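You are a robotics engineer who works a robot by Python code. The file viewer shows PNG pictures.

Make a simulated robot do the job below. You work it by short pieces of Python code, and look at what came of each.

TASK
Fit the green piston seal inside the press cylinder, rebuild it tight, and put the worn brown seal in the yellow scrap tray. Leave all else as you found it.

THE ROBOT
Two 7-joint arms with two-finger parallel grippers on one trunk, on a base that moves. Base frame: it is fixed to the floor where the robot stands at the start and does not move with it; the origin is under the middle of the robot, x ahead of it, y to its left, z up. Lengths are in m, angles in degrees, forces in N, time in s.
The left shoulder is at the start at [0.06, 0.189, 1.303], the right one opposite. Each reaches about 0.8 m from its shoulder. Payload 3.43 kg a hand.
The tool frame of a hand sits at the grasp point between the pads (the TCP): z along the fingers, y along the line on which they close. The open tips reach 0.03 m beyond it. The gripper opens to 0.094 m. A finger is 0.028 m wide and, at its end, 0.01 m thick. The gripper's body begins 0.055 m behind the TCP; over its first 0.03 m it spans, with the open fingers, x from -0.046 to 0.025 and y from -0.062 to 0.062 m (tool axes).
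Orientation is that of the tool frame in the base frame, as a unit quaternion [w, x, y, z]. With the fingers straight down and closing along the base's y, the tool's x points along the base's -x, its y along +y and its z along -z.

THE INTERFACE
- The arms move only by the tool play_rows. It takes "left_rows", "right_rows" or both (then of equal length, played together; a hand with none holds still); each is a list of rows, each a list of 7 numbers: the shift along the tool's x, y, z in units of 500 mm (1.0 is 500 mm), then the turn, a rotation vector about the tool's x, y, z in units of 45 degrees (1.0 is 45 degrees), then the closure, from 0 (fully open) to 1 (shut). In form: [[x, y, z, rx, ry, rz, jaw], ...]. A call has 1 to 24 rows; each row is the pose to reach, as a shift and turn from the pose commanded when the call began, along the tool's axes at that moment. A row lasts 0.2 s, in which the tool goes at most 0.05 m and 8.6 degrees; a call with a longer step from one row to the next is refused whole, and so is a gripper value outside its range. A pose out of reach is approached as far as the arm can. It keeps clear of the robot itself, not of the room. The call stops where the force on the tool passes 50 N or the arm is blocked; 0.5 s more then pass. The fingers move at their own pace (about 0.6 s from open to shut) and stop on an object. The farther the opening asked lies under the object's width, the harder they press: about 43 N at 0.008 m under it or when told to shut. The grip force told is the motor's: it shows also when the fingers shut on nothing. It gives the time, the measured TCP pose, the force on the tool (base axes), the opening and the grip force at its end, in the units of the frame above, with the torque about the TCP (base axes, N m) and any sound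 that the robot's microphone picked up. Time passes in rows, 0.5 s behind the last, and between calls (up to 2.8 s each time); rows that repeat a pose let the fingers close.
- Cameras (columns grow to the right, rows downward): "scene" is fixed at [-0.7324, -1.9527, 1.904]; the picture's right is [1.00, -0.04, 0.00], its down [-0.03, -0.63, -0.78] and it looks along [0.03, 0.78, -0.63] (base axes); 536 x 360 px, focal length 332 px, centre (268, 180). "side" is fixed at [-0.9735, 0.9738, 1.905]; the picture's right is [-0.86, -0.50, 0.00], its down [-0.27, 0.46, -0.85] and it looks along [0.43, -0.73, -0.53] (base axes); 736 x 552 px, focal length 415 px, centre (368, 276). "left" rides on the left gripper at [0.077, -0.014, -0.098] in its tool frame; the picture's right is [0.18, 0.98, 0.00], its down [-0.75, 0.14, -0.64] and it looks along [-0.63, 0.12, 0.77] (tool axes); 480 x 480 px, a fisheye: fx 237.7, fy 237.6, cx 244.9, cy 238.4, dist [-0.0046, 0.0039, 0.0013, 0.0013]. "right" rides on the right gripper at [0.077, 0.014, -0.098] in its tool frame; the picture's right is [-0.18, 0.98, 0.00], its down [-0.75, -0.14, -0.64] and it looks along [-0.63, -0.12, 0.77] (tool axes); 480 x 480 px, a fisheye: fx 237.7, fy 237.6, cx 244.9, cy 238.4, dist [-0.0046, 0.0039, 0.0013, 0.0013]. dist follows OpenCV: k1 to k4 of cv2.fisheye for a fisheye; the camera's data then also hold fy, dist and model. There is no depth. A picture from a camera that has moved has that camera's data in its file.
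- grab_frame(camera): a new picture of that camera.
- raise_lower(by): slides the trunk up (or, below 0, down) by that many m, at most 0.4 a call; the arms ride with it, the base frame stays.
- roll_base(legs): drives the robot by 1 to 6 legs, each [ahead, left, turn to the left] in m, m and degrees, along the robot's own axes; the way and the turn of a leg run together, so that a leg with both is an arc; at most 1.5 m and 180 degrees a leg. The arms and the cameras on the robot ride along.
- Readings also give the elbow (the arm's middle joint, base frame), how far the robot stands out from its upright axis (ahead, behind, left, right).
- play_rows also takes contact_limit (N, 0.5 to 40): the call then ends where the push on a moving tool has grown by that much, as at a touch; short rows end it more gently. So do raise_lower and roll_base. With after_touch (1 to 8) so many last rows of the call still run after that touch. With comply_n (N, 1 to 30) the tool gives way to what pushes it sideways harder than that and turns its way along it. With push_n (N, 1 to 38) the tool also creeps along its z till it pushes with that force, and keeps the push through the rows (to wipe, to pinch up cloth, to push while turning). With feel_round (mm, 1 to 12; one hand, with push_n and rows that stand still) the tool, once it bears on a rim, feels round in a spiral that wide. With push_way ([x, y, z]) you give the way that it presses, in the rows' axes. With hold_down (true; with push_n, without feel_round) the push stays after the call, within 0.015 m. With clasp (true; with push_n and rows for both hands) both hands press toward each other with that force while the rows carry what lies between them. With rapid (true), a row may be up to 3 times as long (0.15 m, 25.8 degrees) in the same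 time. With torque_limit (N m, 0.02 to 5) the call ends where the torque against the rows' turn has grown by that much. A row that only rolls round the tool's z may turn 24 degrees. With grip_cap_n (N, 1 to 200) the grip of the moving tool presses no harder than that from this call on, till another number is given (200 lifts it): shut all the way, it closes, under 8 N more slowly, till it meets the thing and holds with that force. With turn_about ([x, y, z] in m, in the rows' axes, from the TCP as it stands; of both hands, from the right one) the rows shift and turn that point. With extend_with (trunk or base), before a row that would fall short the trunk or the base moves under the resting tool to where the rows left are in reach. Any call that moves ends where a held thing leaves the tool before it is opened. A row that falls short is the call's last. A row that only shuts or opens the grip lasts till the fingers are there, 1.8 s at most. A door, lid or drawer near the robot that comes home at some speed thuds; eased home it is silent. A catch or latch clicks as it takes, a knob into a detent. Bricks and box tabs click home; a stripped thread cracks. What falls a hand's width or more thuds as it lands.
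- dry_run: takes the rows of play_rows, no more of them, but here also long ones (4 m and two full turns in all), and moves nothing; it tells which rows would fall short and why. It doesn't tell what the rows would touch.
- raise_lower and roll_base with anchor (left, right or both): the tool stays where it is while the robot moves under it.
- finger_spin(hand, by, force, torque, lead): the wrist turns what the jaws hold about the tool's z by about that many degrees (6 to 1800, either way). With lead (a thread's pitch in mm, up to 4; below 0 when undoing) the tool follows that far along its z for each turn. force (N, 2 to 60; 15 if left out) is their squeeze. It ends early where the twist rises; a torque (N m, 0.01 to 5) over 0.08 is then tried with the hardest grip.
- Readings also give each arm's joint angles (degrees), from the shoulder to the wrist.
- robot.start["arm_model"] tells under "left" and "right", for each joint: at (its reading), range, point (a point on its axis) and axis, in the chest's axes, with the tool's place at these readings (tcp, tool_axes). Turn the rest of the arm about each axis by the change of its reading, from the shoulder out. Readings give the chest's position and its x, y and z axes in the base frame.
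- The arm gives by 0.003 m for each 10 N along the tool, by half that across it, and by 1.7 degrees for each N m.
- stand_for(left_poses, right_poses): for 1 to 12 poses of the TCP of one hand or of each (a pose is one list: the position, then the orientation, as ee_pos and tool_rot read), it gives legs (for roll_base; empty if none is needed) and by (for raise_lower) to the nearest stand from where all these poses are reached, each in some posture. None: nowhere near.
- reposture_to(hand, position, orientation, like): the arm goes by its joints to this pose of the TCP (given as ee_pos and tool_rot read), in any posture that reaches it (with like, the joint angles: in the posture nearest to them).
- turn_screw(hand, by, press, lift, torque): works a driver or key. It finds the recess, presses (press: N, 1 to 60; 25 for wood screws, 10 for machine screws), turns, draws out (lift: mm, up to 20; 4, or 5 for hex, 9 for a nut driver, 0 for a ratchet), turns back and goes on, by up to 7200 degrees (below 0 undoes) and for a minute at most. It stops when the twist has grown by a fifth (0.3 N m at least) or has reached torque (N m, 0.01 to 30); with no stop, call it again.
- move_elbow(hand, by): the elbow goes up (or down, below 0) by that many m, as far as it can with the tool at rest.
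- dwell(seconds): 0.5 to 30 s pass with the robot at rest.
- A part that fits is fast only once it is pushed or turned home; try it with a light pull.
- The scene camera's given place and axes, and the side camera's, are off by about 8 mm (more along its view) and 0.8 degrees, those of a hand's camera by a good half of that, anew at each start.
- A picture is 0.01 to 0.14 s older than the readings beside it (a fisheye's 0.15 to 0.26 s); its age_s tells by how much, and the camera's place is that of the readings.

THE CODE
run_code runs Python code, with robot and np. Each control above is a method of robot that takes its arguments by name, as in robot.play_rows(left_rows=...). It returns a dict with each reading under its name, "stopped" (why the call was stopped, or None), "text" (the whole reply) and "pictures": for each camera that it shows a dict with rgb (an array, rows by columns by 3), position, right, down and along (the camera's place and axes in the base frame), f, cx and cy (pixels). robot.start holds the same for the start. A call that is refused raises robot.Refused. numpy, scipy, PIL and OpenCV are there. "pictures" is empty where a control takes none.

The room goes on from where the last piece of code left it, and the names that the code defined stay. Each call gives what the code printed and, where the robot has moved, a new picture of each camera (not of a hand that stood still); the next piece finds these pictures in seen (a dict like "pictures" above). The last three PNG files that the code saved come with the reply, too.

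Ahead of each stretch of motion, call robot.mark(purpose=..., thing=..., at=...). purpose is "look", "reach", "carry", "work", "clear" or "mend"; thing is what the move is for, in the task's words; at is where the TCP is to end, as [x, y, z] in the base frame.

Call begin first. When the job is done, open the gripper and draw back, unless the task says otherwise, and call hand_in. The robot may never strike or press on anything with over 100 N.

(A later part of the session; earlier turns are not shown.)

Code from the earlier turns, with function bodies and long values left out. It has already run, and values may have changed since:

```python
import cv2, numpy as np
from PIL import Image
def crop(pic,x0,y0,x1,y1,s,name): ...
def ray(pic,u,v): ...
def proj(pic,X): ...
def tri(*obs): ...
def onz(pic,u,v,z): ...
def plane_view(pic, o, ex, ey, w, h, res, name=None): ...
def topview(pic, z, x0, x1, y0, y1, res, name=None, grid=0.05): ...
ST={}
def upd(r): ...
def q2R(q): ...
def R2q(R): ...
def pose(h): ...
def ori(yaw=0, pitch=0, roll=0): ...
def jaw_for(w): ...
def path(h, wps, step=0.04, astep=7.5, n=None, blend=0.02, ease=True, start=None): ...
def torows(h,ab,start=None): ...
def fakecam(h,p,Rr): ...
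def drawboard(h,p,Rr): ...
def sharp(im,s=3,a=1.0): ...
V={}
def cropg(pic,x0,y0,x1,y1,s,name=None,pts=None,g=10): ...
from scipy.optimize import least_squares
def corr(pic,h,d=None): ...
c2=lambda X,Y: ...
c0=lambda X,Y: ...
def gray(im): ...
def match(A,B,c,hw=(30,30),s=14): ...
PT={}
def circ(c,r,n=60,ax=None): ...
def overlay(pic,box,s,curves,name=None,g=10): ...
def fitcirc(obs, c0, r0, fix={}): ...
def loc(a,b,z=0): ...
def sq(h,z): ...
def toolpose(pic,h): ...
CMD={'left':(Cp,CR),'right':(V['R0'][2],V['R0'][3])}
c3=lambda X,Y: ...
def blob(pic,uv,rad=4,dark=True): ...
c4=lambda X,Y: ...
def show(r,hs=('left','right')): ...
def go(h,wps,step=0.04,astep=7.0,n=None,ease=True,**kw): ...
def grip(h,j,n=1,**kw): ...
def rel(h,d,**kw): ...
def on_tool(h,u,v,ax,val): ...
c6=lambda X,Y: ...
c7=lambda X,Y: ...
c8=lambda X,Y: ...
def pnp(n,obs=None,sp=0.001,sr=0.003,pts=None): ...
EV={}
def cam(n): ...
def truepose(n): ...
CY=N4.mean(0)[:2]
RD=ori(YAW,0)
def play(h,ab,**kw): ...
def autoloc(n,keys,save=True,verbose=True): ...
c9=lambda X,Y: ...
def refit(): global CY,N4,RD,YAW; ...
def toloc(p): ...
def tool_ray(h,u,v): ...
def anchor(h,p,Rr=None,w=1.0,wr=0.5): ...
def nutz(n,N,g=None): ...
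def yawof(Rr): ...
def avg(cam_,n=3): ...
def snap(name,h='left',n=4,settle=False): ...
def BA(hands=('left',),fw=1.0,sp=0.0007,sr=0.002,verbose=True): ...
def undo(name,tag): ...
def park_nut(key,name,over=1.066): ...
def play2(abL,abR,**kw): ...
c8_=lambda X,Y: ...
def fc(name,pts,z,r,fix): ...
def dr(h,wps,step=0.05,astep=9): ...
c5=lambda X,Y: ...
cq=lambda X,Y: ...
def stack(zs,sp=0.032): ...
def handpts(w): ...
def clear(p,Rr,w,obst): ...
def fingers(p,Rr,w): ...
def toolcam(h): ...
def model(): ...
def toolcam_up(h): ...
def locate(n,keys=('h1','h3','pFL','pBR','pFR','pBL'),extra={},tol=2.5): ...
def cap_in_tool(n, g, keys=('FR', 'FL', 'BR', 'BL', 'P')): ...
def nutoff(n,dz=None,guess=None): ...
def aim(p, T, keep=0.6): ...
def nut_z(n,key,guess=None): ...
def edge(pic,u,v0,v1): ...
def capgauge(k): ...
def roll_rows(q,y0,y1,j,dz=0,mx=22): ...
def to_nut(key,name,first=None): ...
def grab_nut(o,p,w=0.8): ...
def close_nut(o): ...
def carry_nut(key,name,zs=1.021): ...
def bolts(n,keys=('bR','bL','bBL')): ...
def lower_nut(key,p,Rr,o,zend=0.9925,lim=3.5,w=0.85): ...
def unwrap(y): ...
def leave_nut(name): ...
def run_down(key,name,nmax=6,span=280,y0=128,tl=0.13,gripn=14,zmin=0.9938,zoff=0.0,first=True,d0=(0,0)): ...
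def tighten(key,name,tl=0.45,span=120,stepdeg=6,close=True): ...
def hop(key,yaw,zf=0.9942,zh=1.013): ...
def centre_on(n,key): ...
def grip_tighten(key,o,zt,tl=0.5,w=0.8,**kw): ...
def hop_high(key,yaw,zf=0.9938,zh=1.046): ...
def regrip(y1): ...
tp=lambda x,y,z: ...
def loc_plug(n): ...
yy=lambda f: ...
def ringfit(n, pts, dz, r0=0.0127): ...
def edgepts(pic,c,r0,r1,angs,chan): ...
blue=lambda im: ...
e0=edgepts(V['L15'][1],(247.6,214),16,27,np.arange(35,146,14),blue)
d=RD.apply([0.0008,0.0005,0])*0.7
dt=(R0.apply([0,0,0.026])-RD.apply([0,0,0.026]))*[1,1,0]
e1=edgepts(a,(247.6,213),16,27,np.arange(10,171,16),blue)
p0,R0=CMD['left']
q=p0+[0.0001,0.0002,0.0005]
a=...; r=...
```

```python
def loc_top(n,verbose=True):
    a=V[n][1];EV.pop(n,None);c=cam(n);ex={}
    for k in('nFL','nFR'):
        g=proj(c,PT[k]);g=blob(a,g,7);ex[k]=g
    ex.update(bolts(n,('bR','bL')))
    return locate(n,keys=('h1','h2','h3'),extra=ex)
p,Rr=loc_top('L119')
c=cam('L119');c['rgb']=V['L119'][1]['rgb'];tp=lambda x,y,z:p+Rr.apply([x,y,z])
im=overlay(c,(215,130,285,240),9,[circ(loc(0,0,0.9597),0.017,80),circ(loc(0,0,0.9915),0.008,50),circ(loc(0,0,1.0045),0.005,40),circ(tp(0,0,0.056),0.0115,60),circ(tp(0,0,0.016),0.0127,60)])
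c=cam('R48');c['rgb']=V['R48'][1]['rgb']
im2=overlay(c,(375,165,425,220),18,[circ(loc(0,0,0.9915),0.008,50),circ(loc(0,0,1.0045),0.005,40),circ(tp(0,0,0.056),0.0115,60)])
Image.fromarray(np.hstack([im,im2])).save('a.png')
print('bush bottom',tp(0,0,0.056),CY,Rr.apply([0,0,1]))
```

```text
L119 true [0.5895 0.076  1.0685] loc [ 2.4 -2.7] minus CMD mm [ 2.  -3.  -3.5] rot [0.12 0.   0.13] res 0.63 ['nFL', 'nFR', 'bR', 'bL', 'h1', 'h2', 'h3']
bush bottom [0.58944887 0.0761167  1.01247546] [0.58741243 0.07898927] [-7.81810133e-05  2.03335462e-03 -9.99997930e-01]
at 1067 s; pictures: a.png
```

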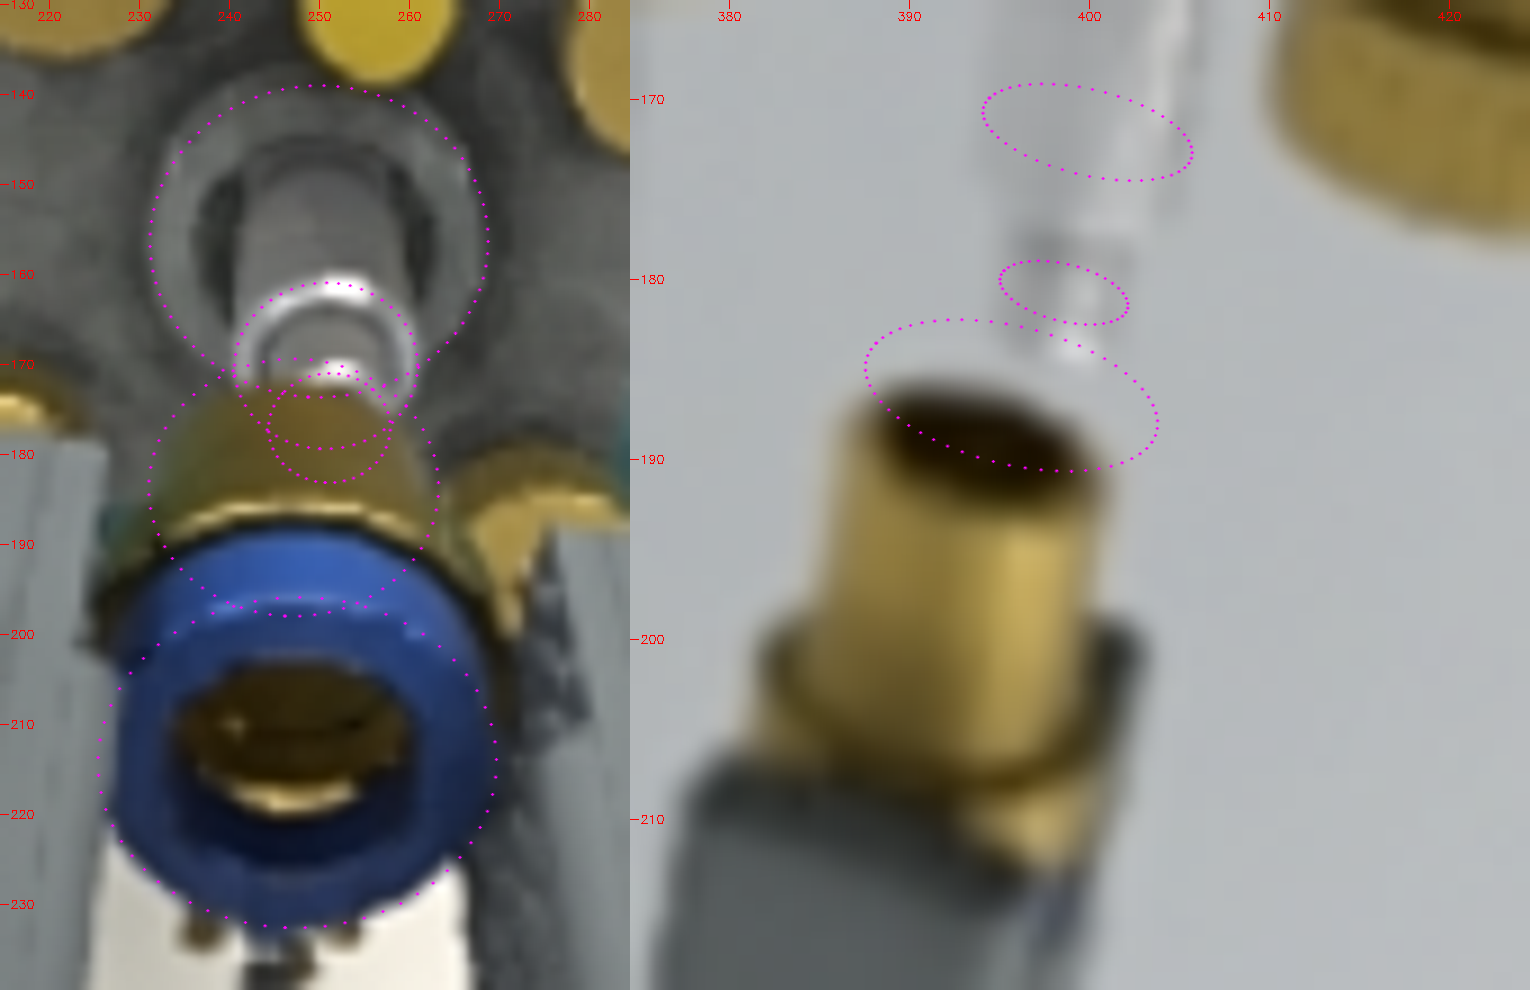

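```python
p0,R0=CMD['left'];d=np.array([-0.0031,0.0026,0])
ab=[(p0+d+[0,0,-0.002],R0,1.0)]+[(p0+d+[0,0,-0.002-0.0045*i],R0,1.0) for i in(1,2,3)]
r=play('left',ab,contact_limit=4);show(r,('left',))
a=snap('L120',settle=True);b=snap('R49','right')
p,Rr=loc_top('L120')
c=cam('L120');c['rgb']=a['rgb'];tp=lambda x,y,z:p+Rr.apply([x,y,z])
im=overlay(c,(215,130,285,240),9,[circ(loc(0,0,0.9597),0.017,80),circ(loc(0,0,0.9915),0.008,50),circ(tp(-0.001,0,0.056),0.0108,60)])
c=cam('R49');c['rgb']=b['rgb']
im2=overlay(c,(375,155,425,210),18,[circ(loc(0,0,0.9915),0.008,50),circ(tp(-0.001,0,0.056),0.0108,60)])
Image.fromarray(np.hstack([im,im2])).save('a.png')
print('bush bottom',tp(-0.001,0,0.056),CY,Rr.apply([0,0,1]))
```

```text
left pos [0.5852 0.0793 1.0546] z [ 0.     0.002 -1.   ] yaw -7.1 F [-0.1, 0.0, -0.7] T [0.01, 0.0, 0.01] w 0.0284 ff 25.3 q [-16.3, 28.1, 35.6, 88.2, -0.4, 28.1, 9.4]
  t 1068.4 | 
L120 true [0.5863 0.0797 1.0543] loc [-1.2  0.6] minus CMD mm [ 2.  -1.9 -2.2] rot [0.14 0.   0.17] res 0.93 ['nFL', 'nFR', 'bR', 'bL', 'h1', 'h2', 'h3']
bush bottom [0.58727765 0.07972733 0.99834886] [0.58741243 0.07898927] [-3.67297492e-05  2.52129538e-03 -9.99996821e-01]
at 1069 s; pictures: scene, left, side, a.png
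```

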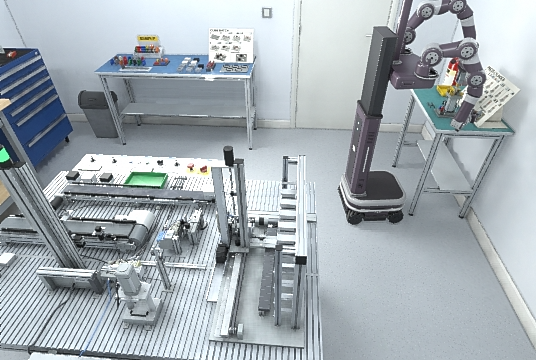

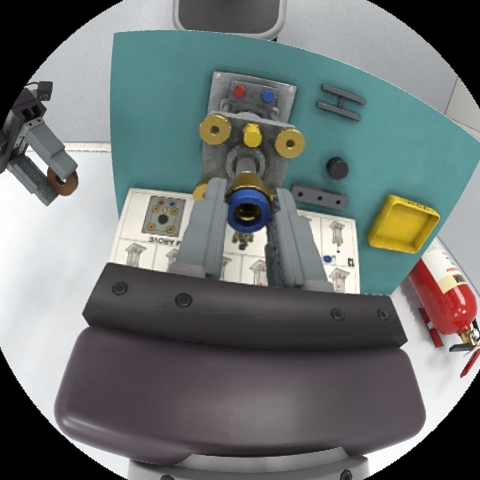

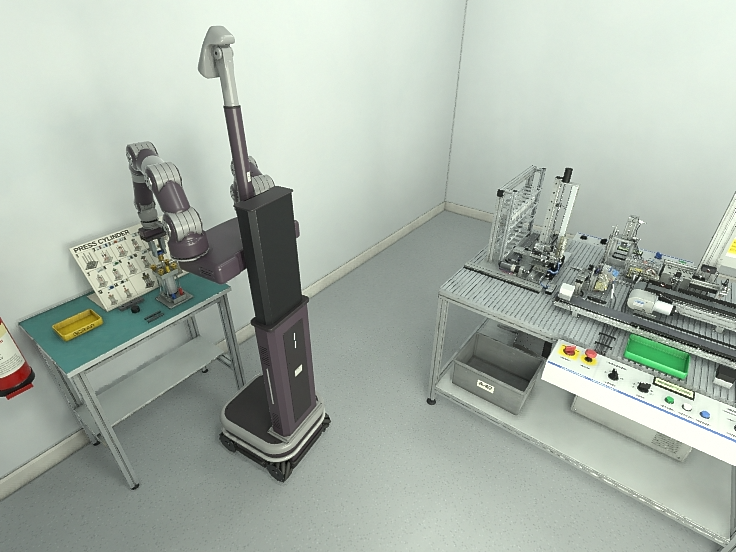

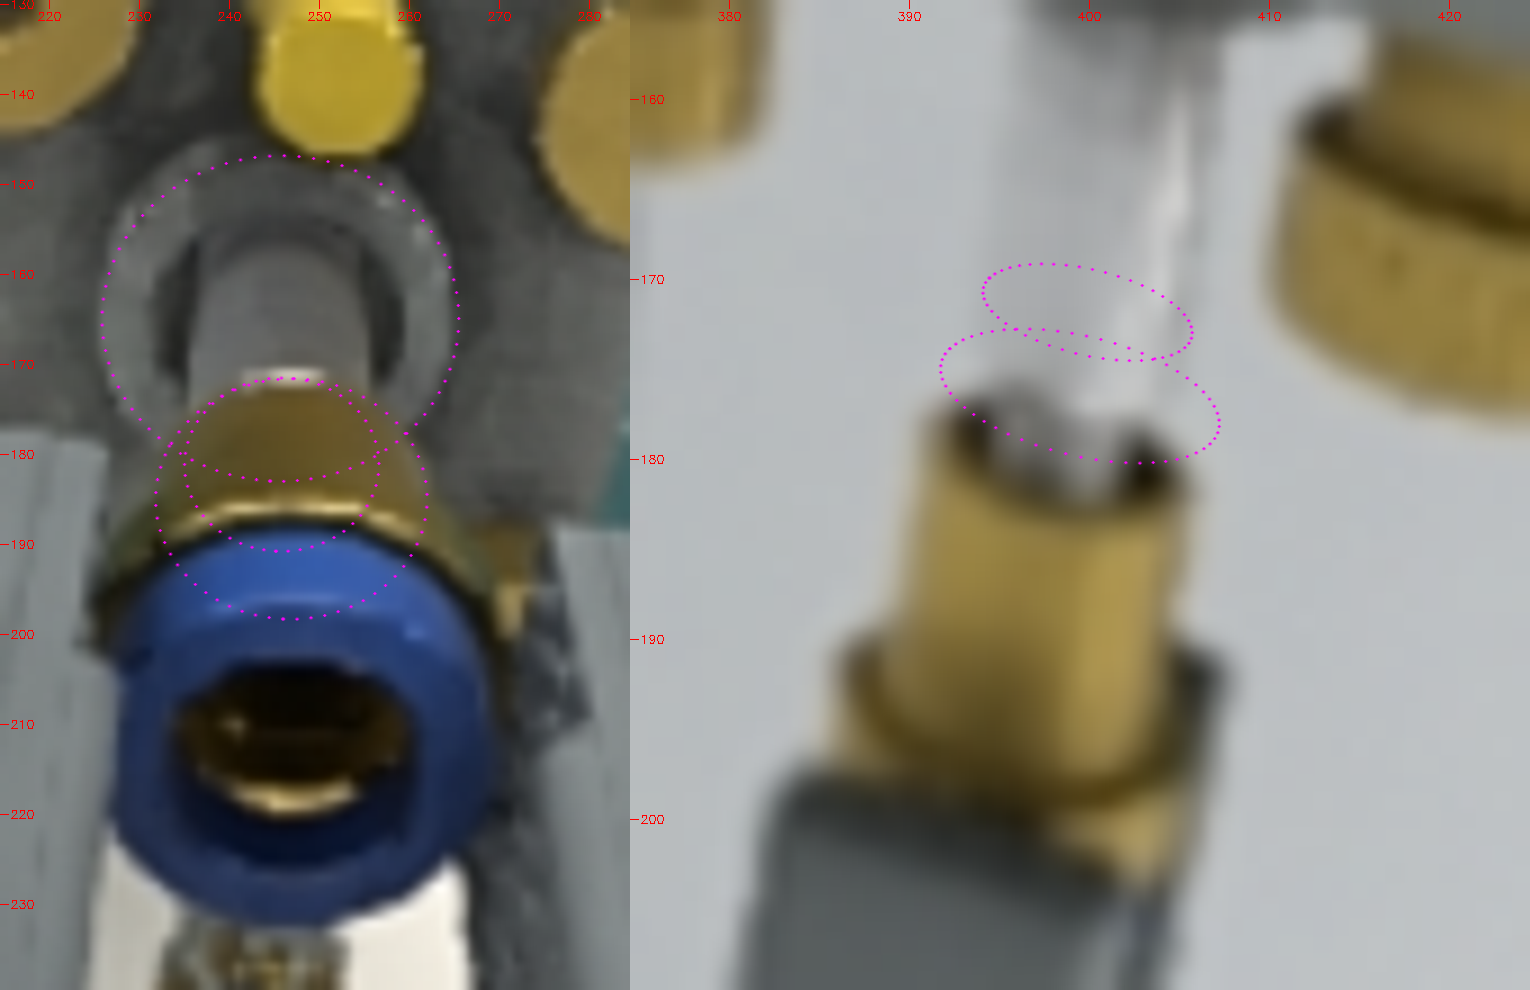

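```python
p0,R0=CMD['left'];d=np.array([0.0,-0.0005,0])
zs=list(np.arange(p0[2]-0.003,0.9995,-0.004))+[0.998,0.996,0.994,0.992,0.9905]
ab=[(np.r_[(p0+d)[:2],z],R0,1.0) for z in zs]
r=play('left',ab,contact_limit=8);show(r,('left',))
a=snap('L121',settle=True);b=snap('R50','right');print(ST['left_wrist_force'],CMD['left'][0])
p,Rr=loc_top('L121')
Image.fromarray(np.hstack([cropg(x,205,150,295,280,7) for x in(a,V['L13'][1])])).save('a.png')
cropg(b,365,135,440,205,12,'b.png');print(truepose('L13')[0])
```

```text
left pos [0.5867 0.0795 0.9936] z [ 0.002 -0.    -1.   ] yaw -7.2 F [1.6, -3.3, -0.9] T [-0.12, -0.05, -0.03] w 0.0284 ff 24.9 q [-16.2, 37.0, 38.0, 83.2, -0.2, 21.5, 9.1]
  t 1073.5 | stopped in row 19 (left hand): the force on the tool changed by as much as was asked; the commanded pose now lies on the row's line, as far along as the tool got
[1.4, -2.3, -0.8] [0.58431243 0.08108927 0.9936    ]
L121 true [0.5871 0.0792 0.9932] loc [-0.4  0.2] minus CMD mm [ 2.7 -1.9 -0.4] rot [-0.06 -0.06  0.02] res 0.19 ['nFL', 'nFR', 'h1', 'h2', 'h3']
[0.5880542  0.07897408 0.99234873]
at 1074 s; pictures: scene, right, left, side, a.png, b.png
```

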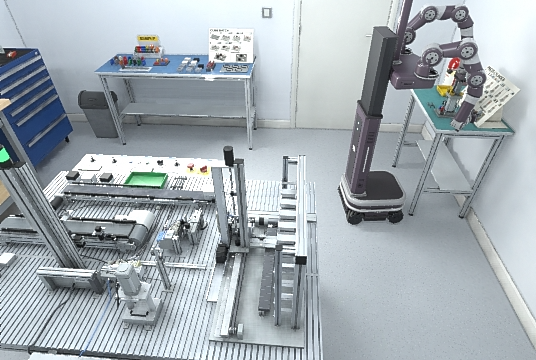

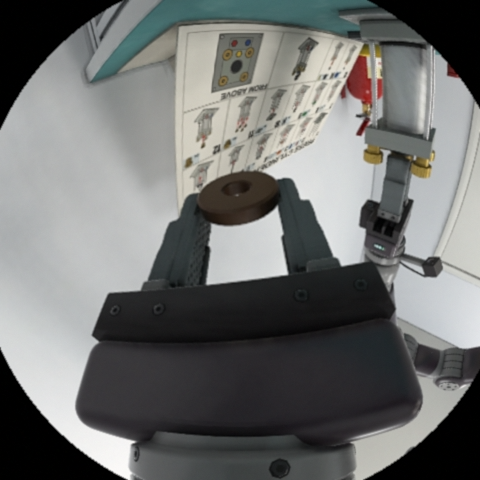

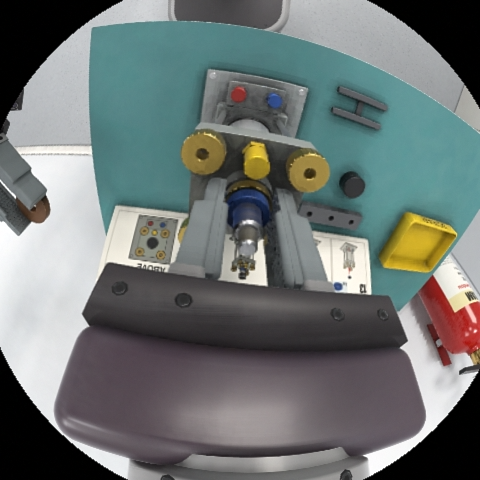

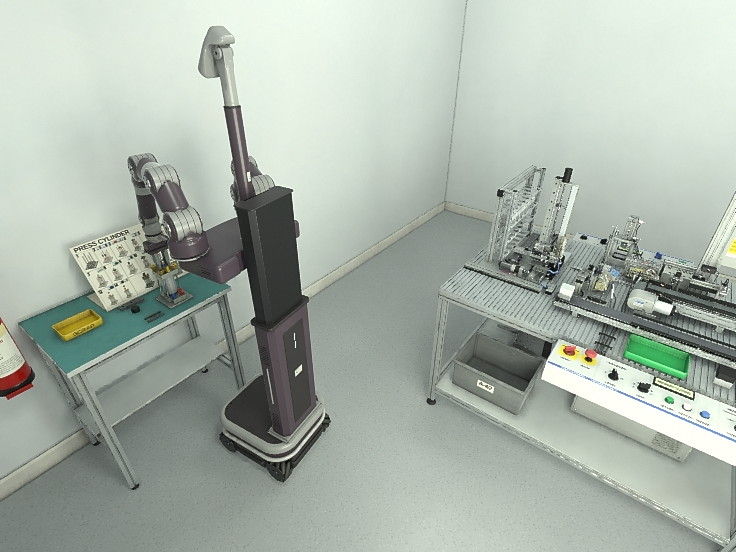

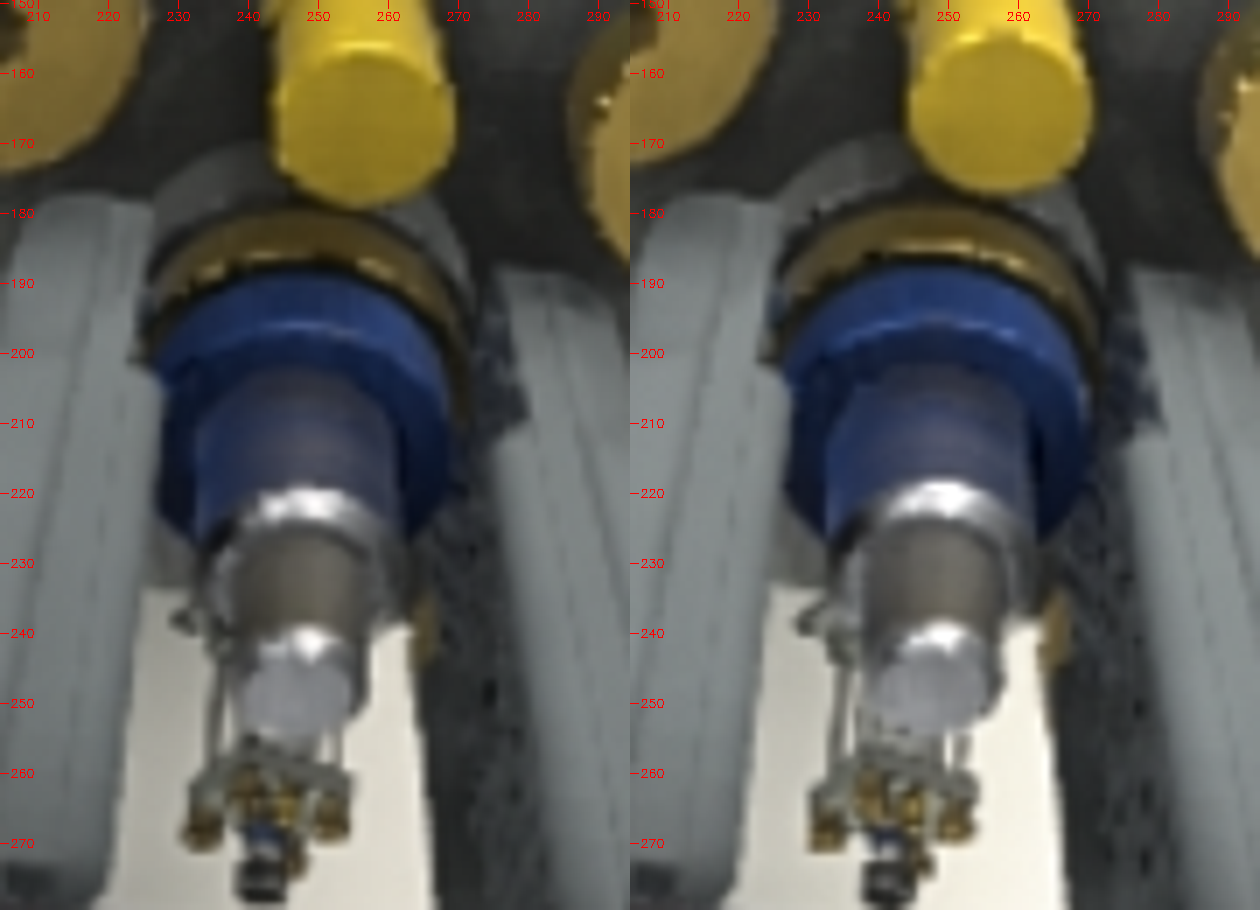

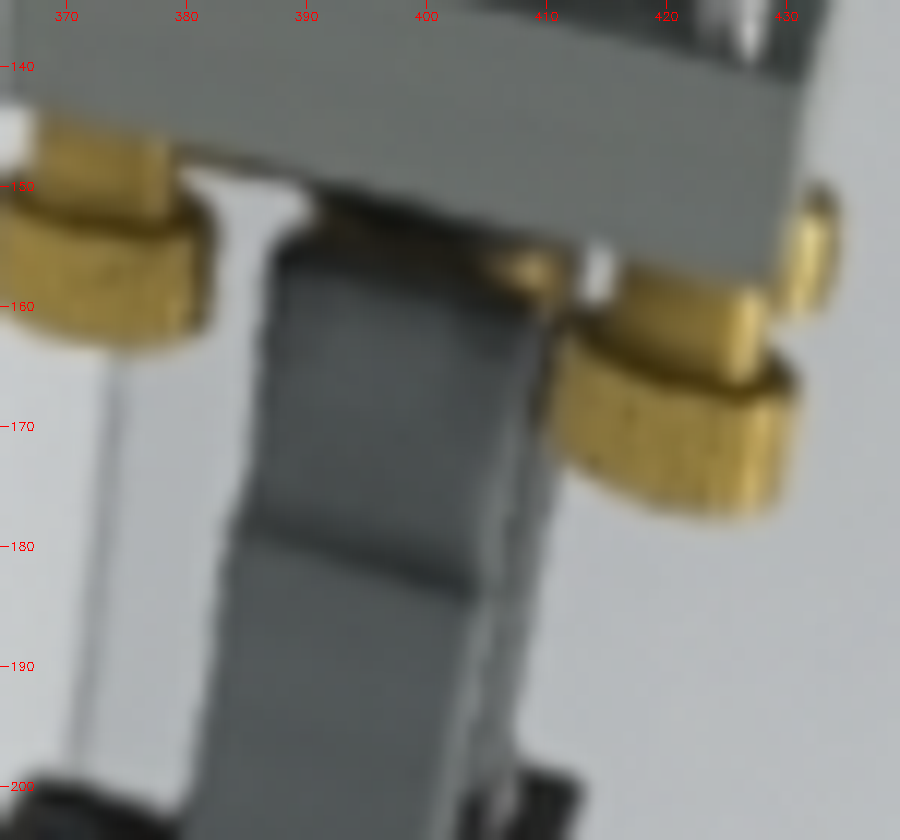

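```python
p0,R0=CMD['left']
robot.mark(purpose='clear',thing='brass bush with the blue ring',at=[CY[0],CY[1],1.05])
anchor('left',p,w=1.0)
q=CMD['left'][0]+[0.0002,-0.0003,0.0003];j0=jaw_for(0.040)
r=play('left',[(q,R0,j0)]);show(r,('left',))
K=np.array([0.637,0.230]);j=jaw_for(0.050)
robot.mark(purpose='reach',thing='black knob',at=[K[0],K[1],0.833])
wp=[(q+[0,0,0.028],RD,j0),(q+[0.001,0.003,0.058],RD,j0),([0.603,0.135,1.055],RD,j),([0.632,0.215,0.99],RD,j),([K[0],K[1],0.92],RD,j),([K[0],K[1],0.862],RD,j)]
r=go('left',wp,step=0.038)
a=snap('L122',settle=True)
p,Rr=locate('L122',keys=('h1','h3'),extra=bolts('L122',('bL','bBL')))
Image.fromarray(np.hstack([cropg(x,205,150,295,250,8) for x in(a,V['L9'][1])])).save('a.png')
print(V['L9'][2],V['L8'][2])
```

```text
left pos [0.5857 0.0797 0.993 ] z [ 0.002 -0.    -1.   ] yaw -7.2 F [-0.2, -0.8, -0.2] T [0.0, -0.01, -0.01] w 0.0404 ff 0.0 q [-16.3, 37.0, 38.0, 83.3, -0.3, 21.6, 9.2]
  t 1074.8 | 
left pos [0.6334 0.229  0.8617] z [-0.002  0.    -1.   ] yaw -6.8 F [0.1, 0.1, -0.1] T [-0.01, -0.03, 0.0] w 0.0506 ff 0.1 q [5.4, 66.4, 32.8, 60.0, -0.1, 20.9, -12.1]
  t 1077.6 | 
L122 true [0.6344 0.2291 0.8602] loc [ 27.8 154.8] minus CMD mm [-2.6 -0.9 -1.8] rot [-0.04  0.12  0.66] res 0.4 ['bL', 'bBL', 'h3']
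[0.6378 0.231  0.8322] [0.6375 0.2295 0.8463]
at 1078 s; pictures: scene, right, left, side, a.png
```

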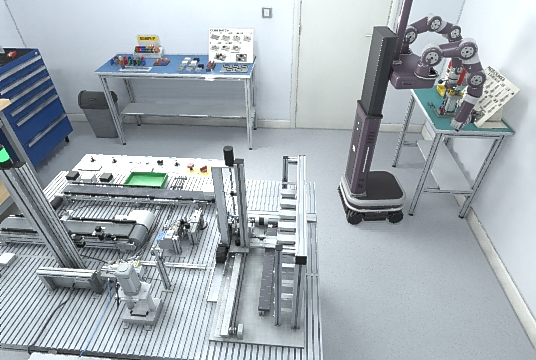

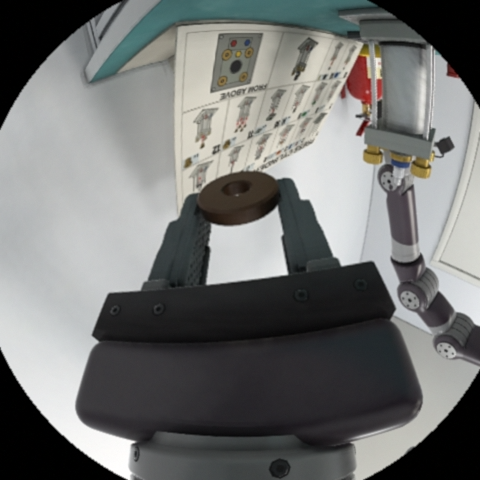

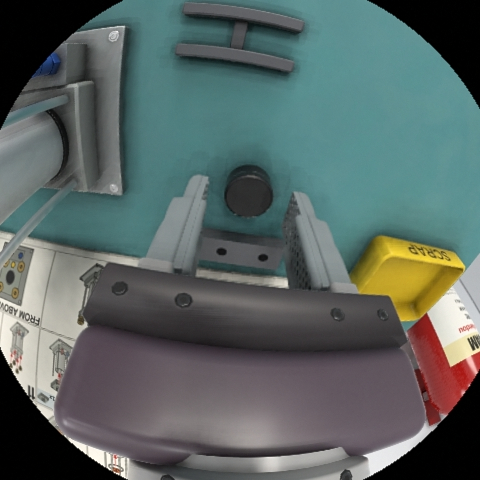

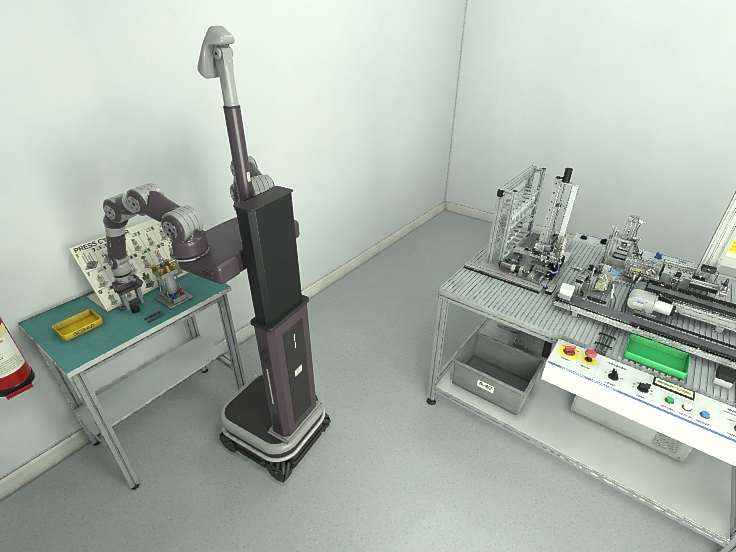

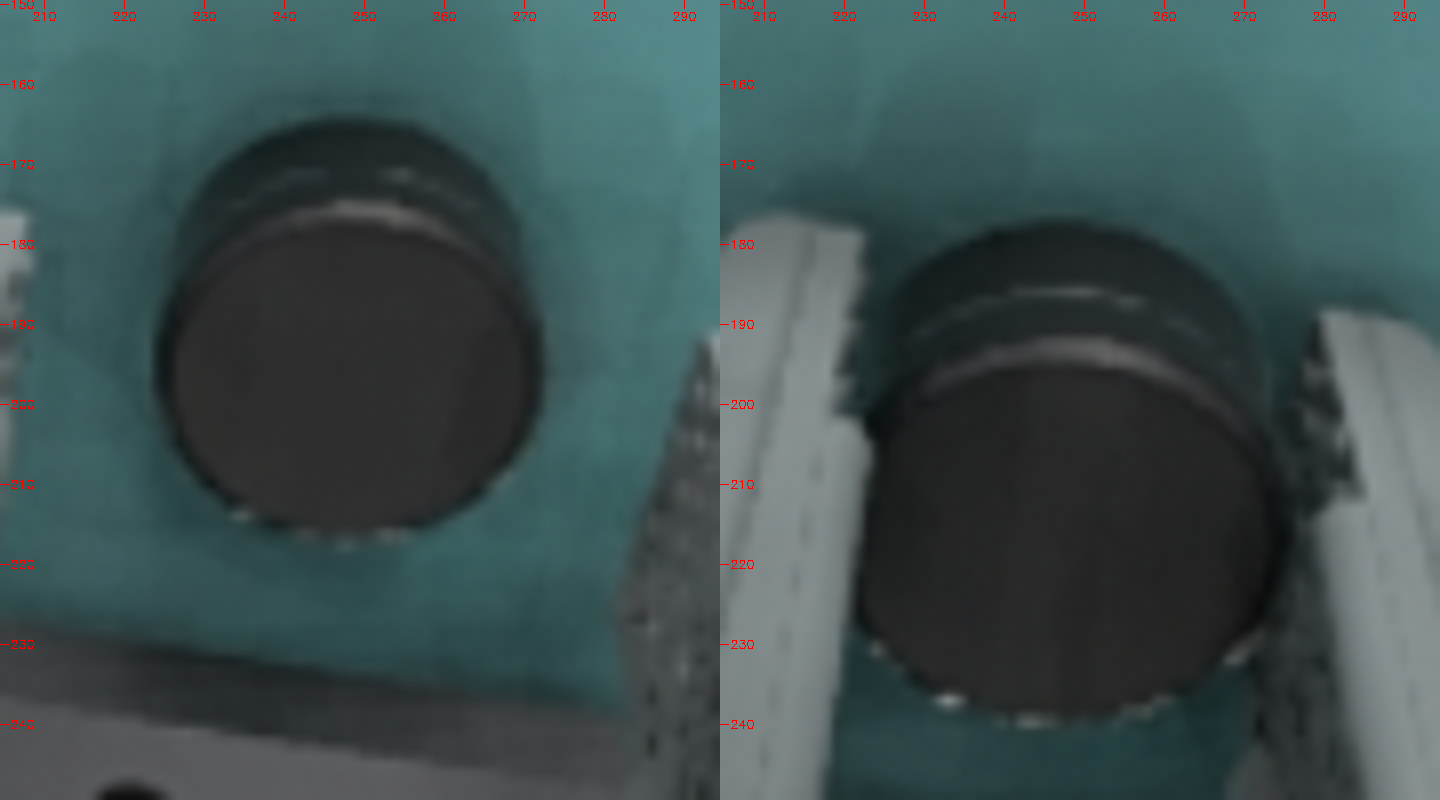

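```python
dark=lambda im:-im[...,1]
def knobfit(n,c,dzs,r0=18,r1=33,angs=np.arange(5,176,14)):
    e=edgepts(V[n][1],c,r0,r1,angs,dark)
    return [(dz,np.round(ringfit(n,e,dz,0.016)[0],2),round(ringfit(n,e,dz,0.016)[1],2)) for dz in dzs]
print(knobfit('L122',(248.2,196),(0.041,0.043,0.045)))
print(knobfit('L9',(247.3,216),(0.013,0.015,0.017),angs=np.arange(45,136,10)))
print(knobfit('L3',(247.3,216),(0.013,0.015,0.017),angs=np.arange(45,136,10)),truepose('L3')[0])
o=on_tool('left',248.2,196.7,2,0.042);o9=on_tool('left',247.3,217,2,0.0138);print(o*1000,o9*1000)
```

```text
[(0.041, array([-1.51,  0.87, 16.5 ]), np.float64(0.6)), (0.043, array([-2.61,  1.1 , 16.73]), np.float64(0.61)), (0.045, array([-3.71,  1.33, 16.97]), np.float64(0.62))]
[(0.013, array([ 1.04, -0.6 , 16.74]), np.float64(0.68)), (0.015, array([-0.29, -0.34, 17.04]), np.float64(0.7)), (0.017, array([-1.63, -0.08, 17.35]), np.float64(0.71))]
[(0.013, array([ 1.18, -0.36, 16.36]), np.float64(0.53)), (0.015, array([-0.15, -0.1 , 16.66]), np.float64(0.54)), (0.017, array([-1.49,  0.17, 16.96]), np.float64(0.55))] [0.58788943 0.07888438 1.02625683]
[-2.38600023  1.12287226 42.        ] [ 0.17627919 -0.1582598  13.8       ]
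at 1078 s; pictures: none, as the robot has not moved
```

```python
p0,R0=CMD['left'];d=R0.apply([-0.0024,0.0012,0])*0.75
r=go('left',[(np.r_[(p0+d)[:2],p0[2]+(0.8338-p[2])],R0)],n=4,ease=False,contact_limit=5)
a=snap('L123',settle=True)
p,Rr=locate('L123',keys=('h3',),extra=bolts('L123',('bL','bBL')))
print(knobfit('L123',(247.3,215),(0.013,0.015,0.017),r0=20,r1=35))
Image.fromarray(np.hstack([cropg(x,205,150,295,250,8) for x in(a,V['L9'][1])])).save('a.png')
```

```text
left pos [0.6376 0.2322 0.8345] z [-0.002  0.    -1.   ] yaw -6.8 F [0.1, 0.0, -0.1] T [0.0, 0.04, -0.03] w 0.0506 ff 0.1 q [5.6, 72.5, 30.9, 55.3, -0.1, 21.4, -12.4]
  t 1079.5 | 
L123 true [0.6374 0.2314 0.8342] loc [ 30.5 157.5] minus CMD mm [-1.5  0.8 -1.5] rot [0.13 0.4  0.7 ] res 0.66 ['bL', 'bBL', 'h3']
[(0.013, array([ 2.17, -1.98, 15.79]), np.float64(0.54)), (0.015, array([ 0.85, -1.74, 16.08]), np.float64(0.55)), (0.017, array([-0.46, -1.5 , 16.37]), np.float64(0.56))]
at 1080 s; pictures: scene, left, side, a.png
```

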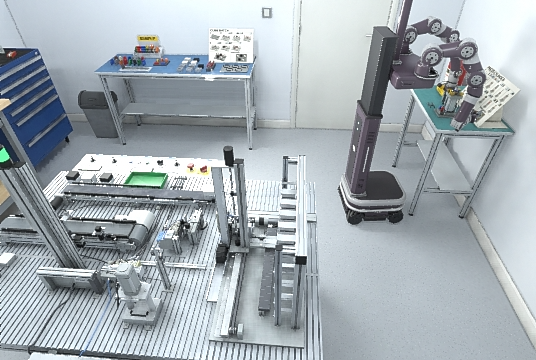

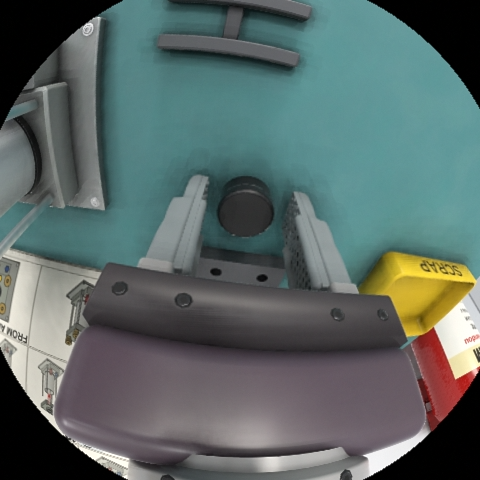

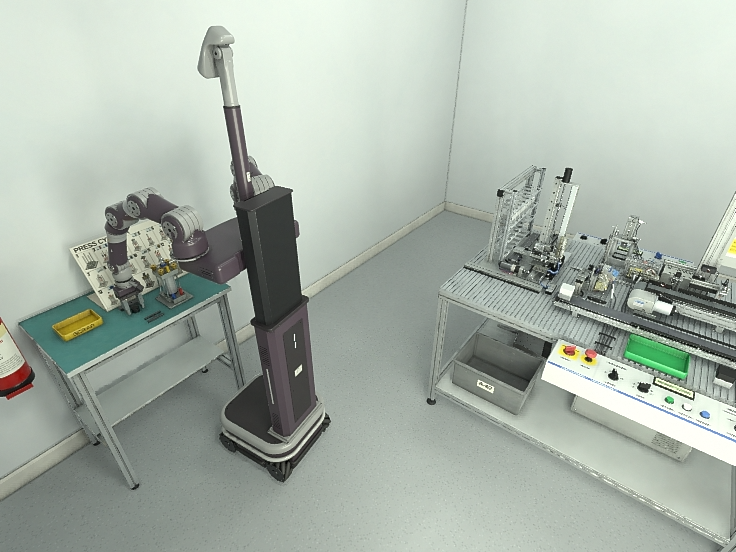

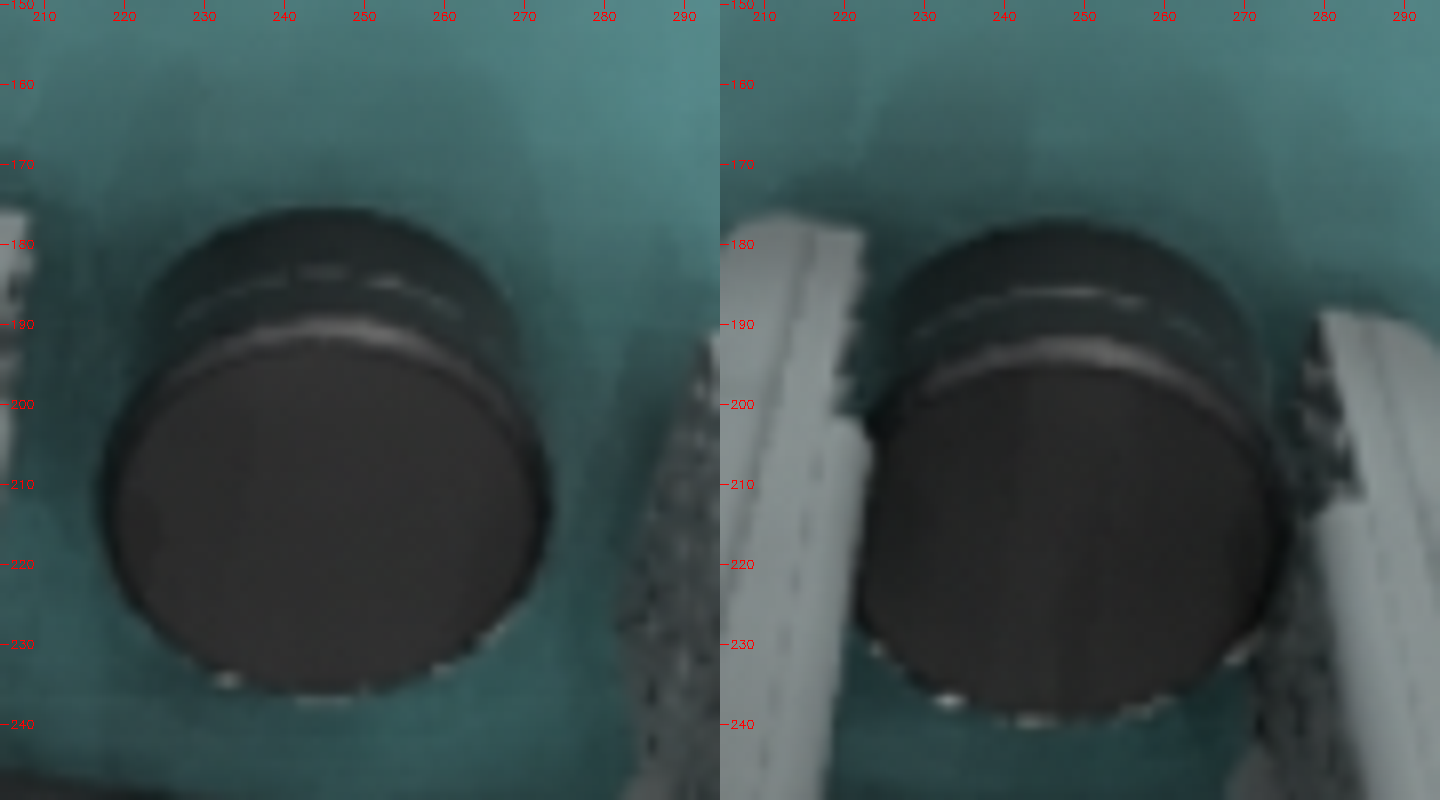

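```python
p0,R0=CMD['left'];q=p0+R0.apply([0.0001,-0.0012,0])
r=play('left',[(q,R0,jaw_for(0.040)),(q,R0,1.0)],grip_cap_n=40);show(r,('left',))
a=snap('L124');p,Rr=locate('L124',keys=('h3',),extra=bolts('L124',('bL','bBL')))
print(knobfit('L124',(247.3,215),(0.013,0.015,0.017),r0=20,r1=35,angs=np.arange(45,136,10)))
robot.mark(purpose='carry',thing='black knob',at=[CY[0],CY[1],1.028])
if 0.031<ST['left_gripper_width']<0.035:
    wp=[(q+[0,0,0.05],RD),([0.63,0.215,0.98],RD),([0.61,0.16,1.052],RD),([0.594,0.105,1.066],RD),([CY[0]-0.001,CY[1]+0.003,1.062],RD),([CY[0]-0.001,CY[1]+0.0015,1.051],RD)]
    r=go('left',wp,step=0.036)
    a=snap('L125',settle=True);b=snap('R51','right')
    p,Rr=loc_top('L125')
    cropg(b,370,160,430,230,12,'b.png')
cropg(a,170,100,330,260,6,'a.png');
```

```text
left pos [0.6375 0.2319 0.8344] z [-0.006  0.002 -1.   ] yaw -7.1 F [-0.2, 0.2, 0.1] T [0.03, 0.0, -0.01] w 0.0328 ff 42.8 q [5.6, 72.5, 30.9, 55.3, -0.2, 21.5, -12.5]
  t 1081.1 | 
L124 true [0.6373 0.2311 0.834 ] loc [ 30.5 157.1] minus CMD mm [-1.4  1.6 -1.6] rot [0.18 0.44 0.35] res 0.69 ['bL', 'bBL', 'h3']
[(0.013, array([ 2.16, -1.43, 15.98]), np.float64(0.62)), (0.015, array([ 0.85, -1.19, 16.27]), np.float64(0.63)), (0.017, array([-0.47, -0.94, 16.56]), np.float64(0.64))]
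left pos [0.5831 0.0815 1.0495] z [-0.002  0.    -1.   ] yaw -7.1 F [0.5, -0.3, -0.7] T [0.02, -0.02, 0.0] w 0.0328 ff 43.0 q [-16.2, 28.1, 36.3, 88.4, -0.2, 27.1, 9.2]
  t 1083.9 | 
L125 true [0.5833 0.081  1.0495] loc [-4.3  1.5] minus CMD mm [-3.1  0.5 -1.5] rot [0.12 0.08 0.12] res 0.85 ['nFL', 'nFR', 'bR', 'bL', 'h1', 'h2', 'h3']
at 1084 s; pictures: scene, right, left, side, b.png, a.png
```

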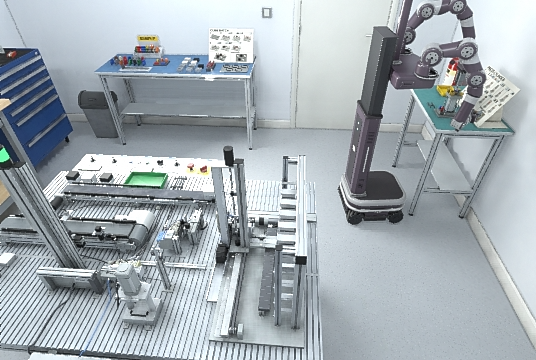

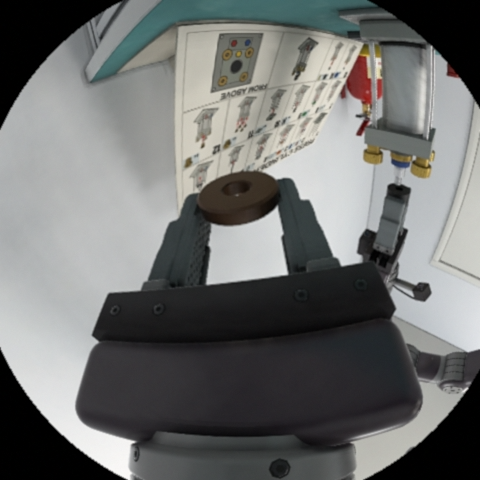

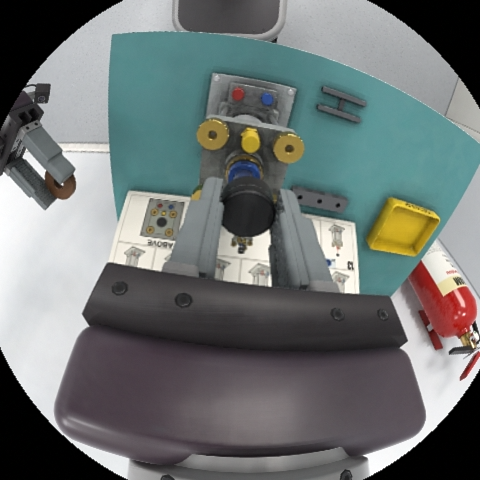

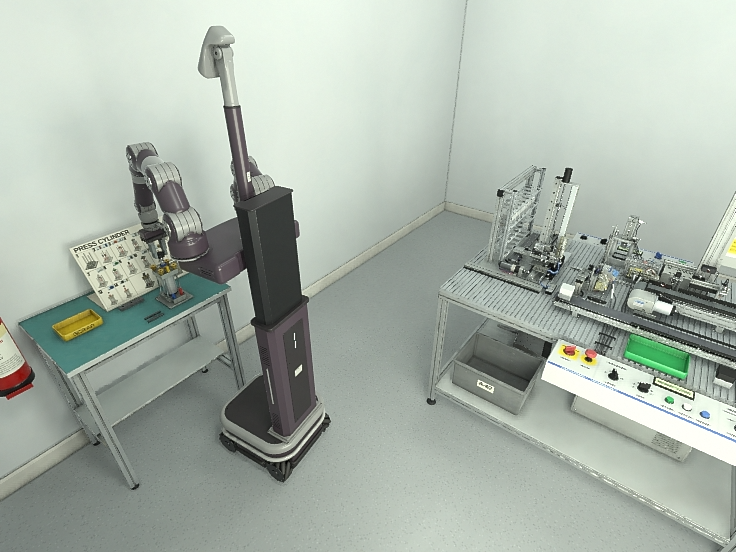

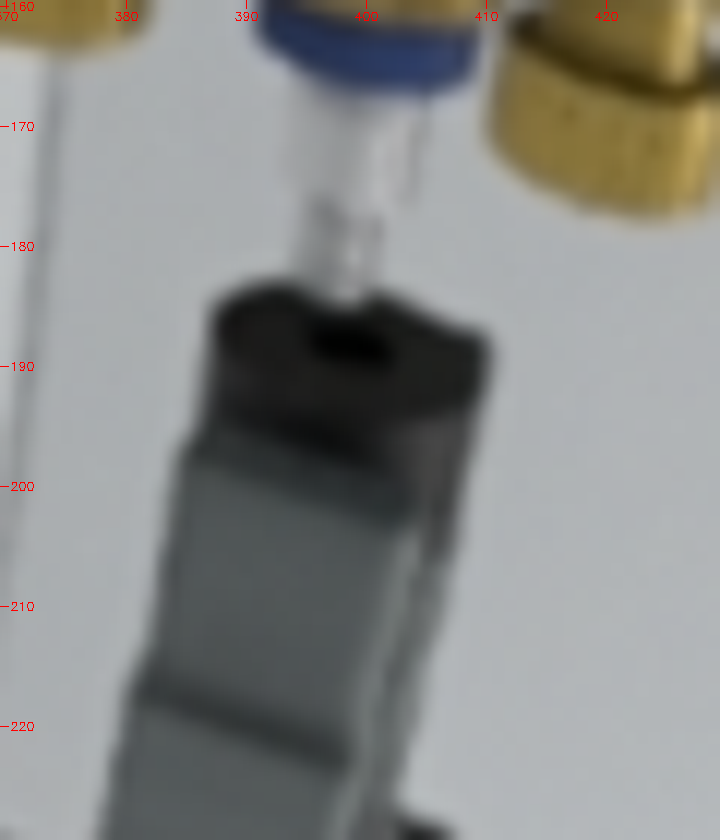

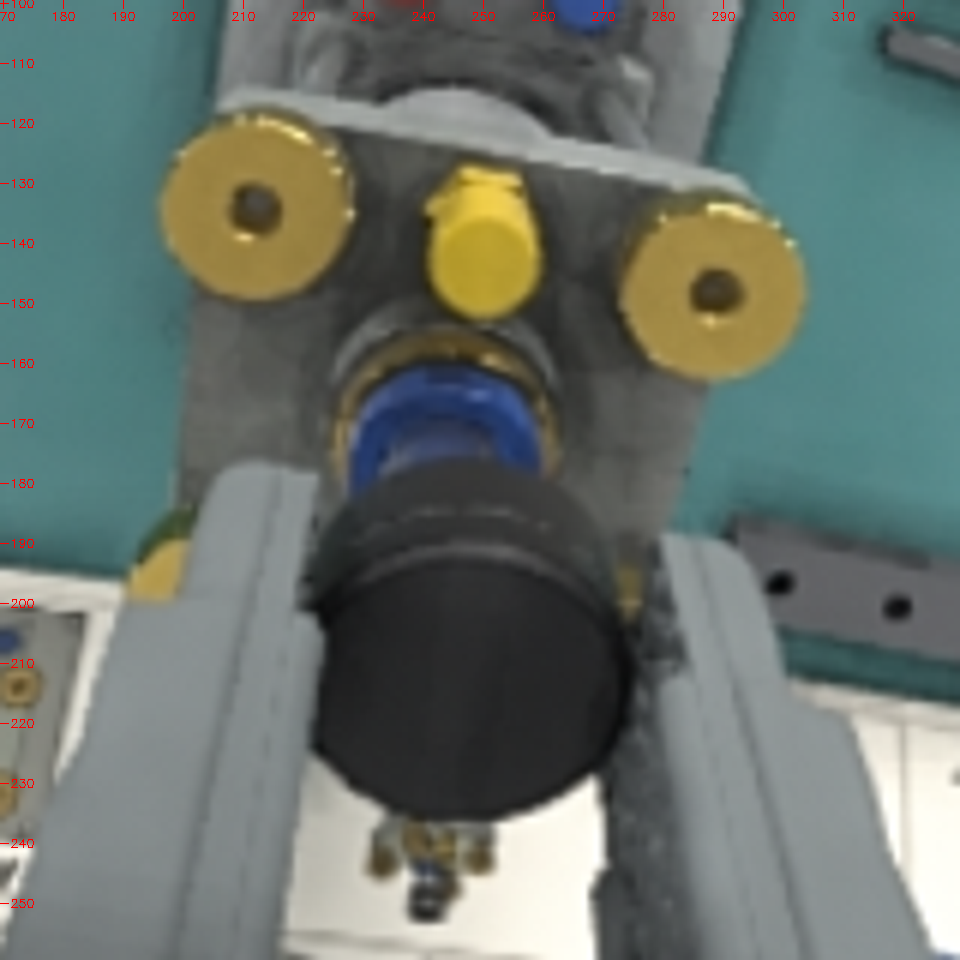

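```python
c=cam('L121');print('rod tip from L121',onz(c,247.3,248.5,1.0045),'shoulder?')
c=cam('L13');print('rod tip from L13',onz(c,247.7,248.2,1.0045))
tp=lambda x,y,z:p+Rr.apply([x,y,z])
c=cam('R51');c['rgb']=V['R51'][1]['rgb']
g=np.clip((c['rgb'].astype(float)/255)**0.55*255,0,255).astype(np.uint8);c2=dict(c);c2['rgb']=g
off=np.array([-0.7,2.5])
cur=[circ(loc(0,0,0.977),0.0127,50),circ(loc(0,0,0.9915),0.008,50),circ(loc(0,0,1.0045),0.005,40),circ(tp(0.0002,0,0.0362),0.005,40),circ(tp(0.0002,0,0.0362),0.0165,70)]
im=overlay(c2,(380,155,420,200),22,cur,'a.png')
for k in('nBR','nFR'): print(k,proj(c,PT[k]))
print(proj(c,loc(0,0,1.0045)),proj(c,tp(0.0002,0,0.0362)),proj(c,loc(0,0,1.0133)),tp(0.0002,0,0.0362))
print(blob(V['R51'][1],(398.5,188),5))
```

```text
rod tip from L121 [0.58822025 0.07904186 1.0045    ] shoulder?
rod tip from L13 [0.5881816  0.07883321 1.0045    ]
nBR [373.73566977 157.6472162 ]
nFR [421.54248688 170.13308932]
[398.60941364 180.85652635] [401.01732748 187.23840711] [397.67182652 186.73441965] [0.58310048 0.08113642 1.01332023]
(np.float64(398.6036414565827), np.float64(188.23039215686276))
at 1084 s; pictures: a.png
```

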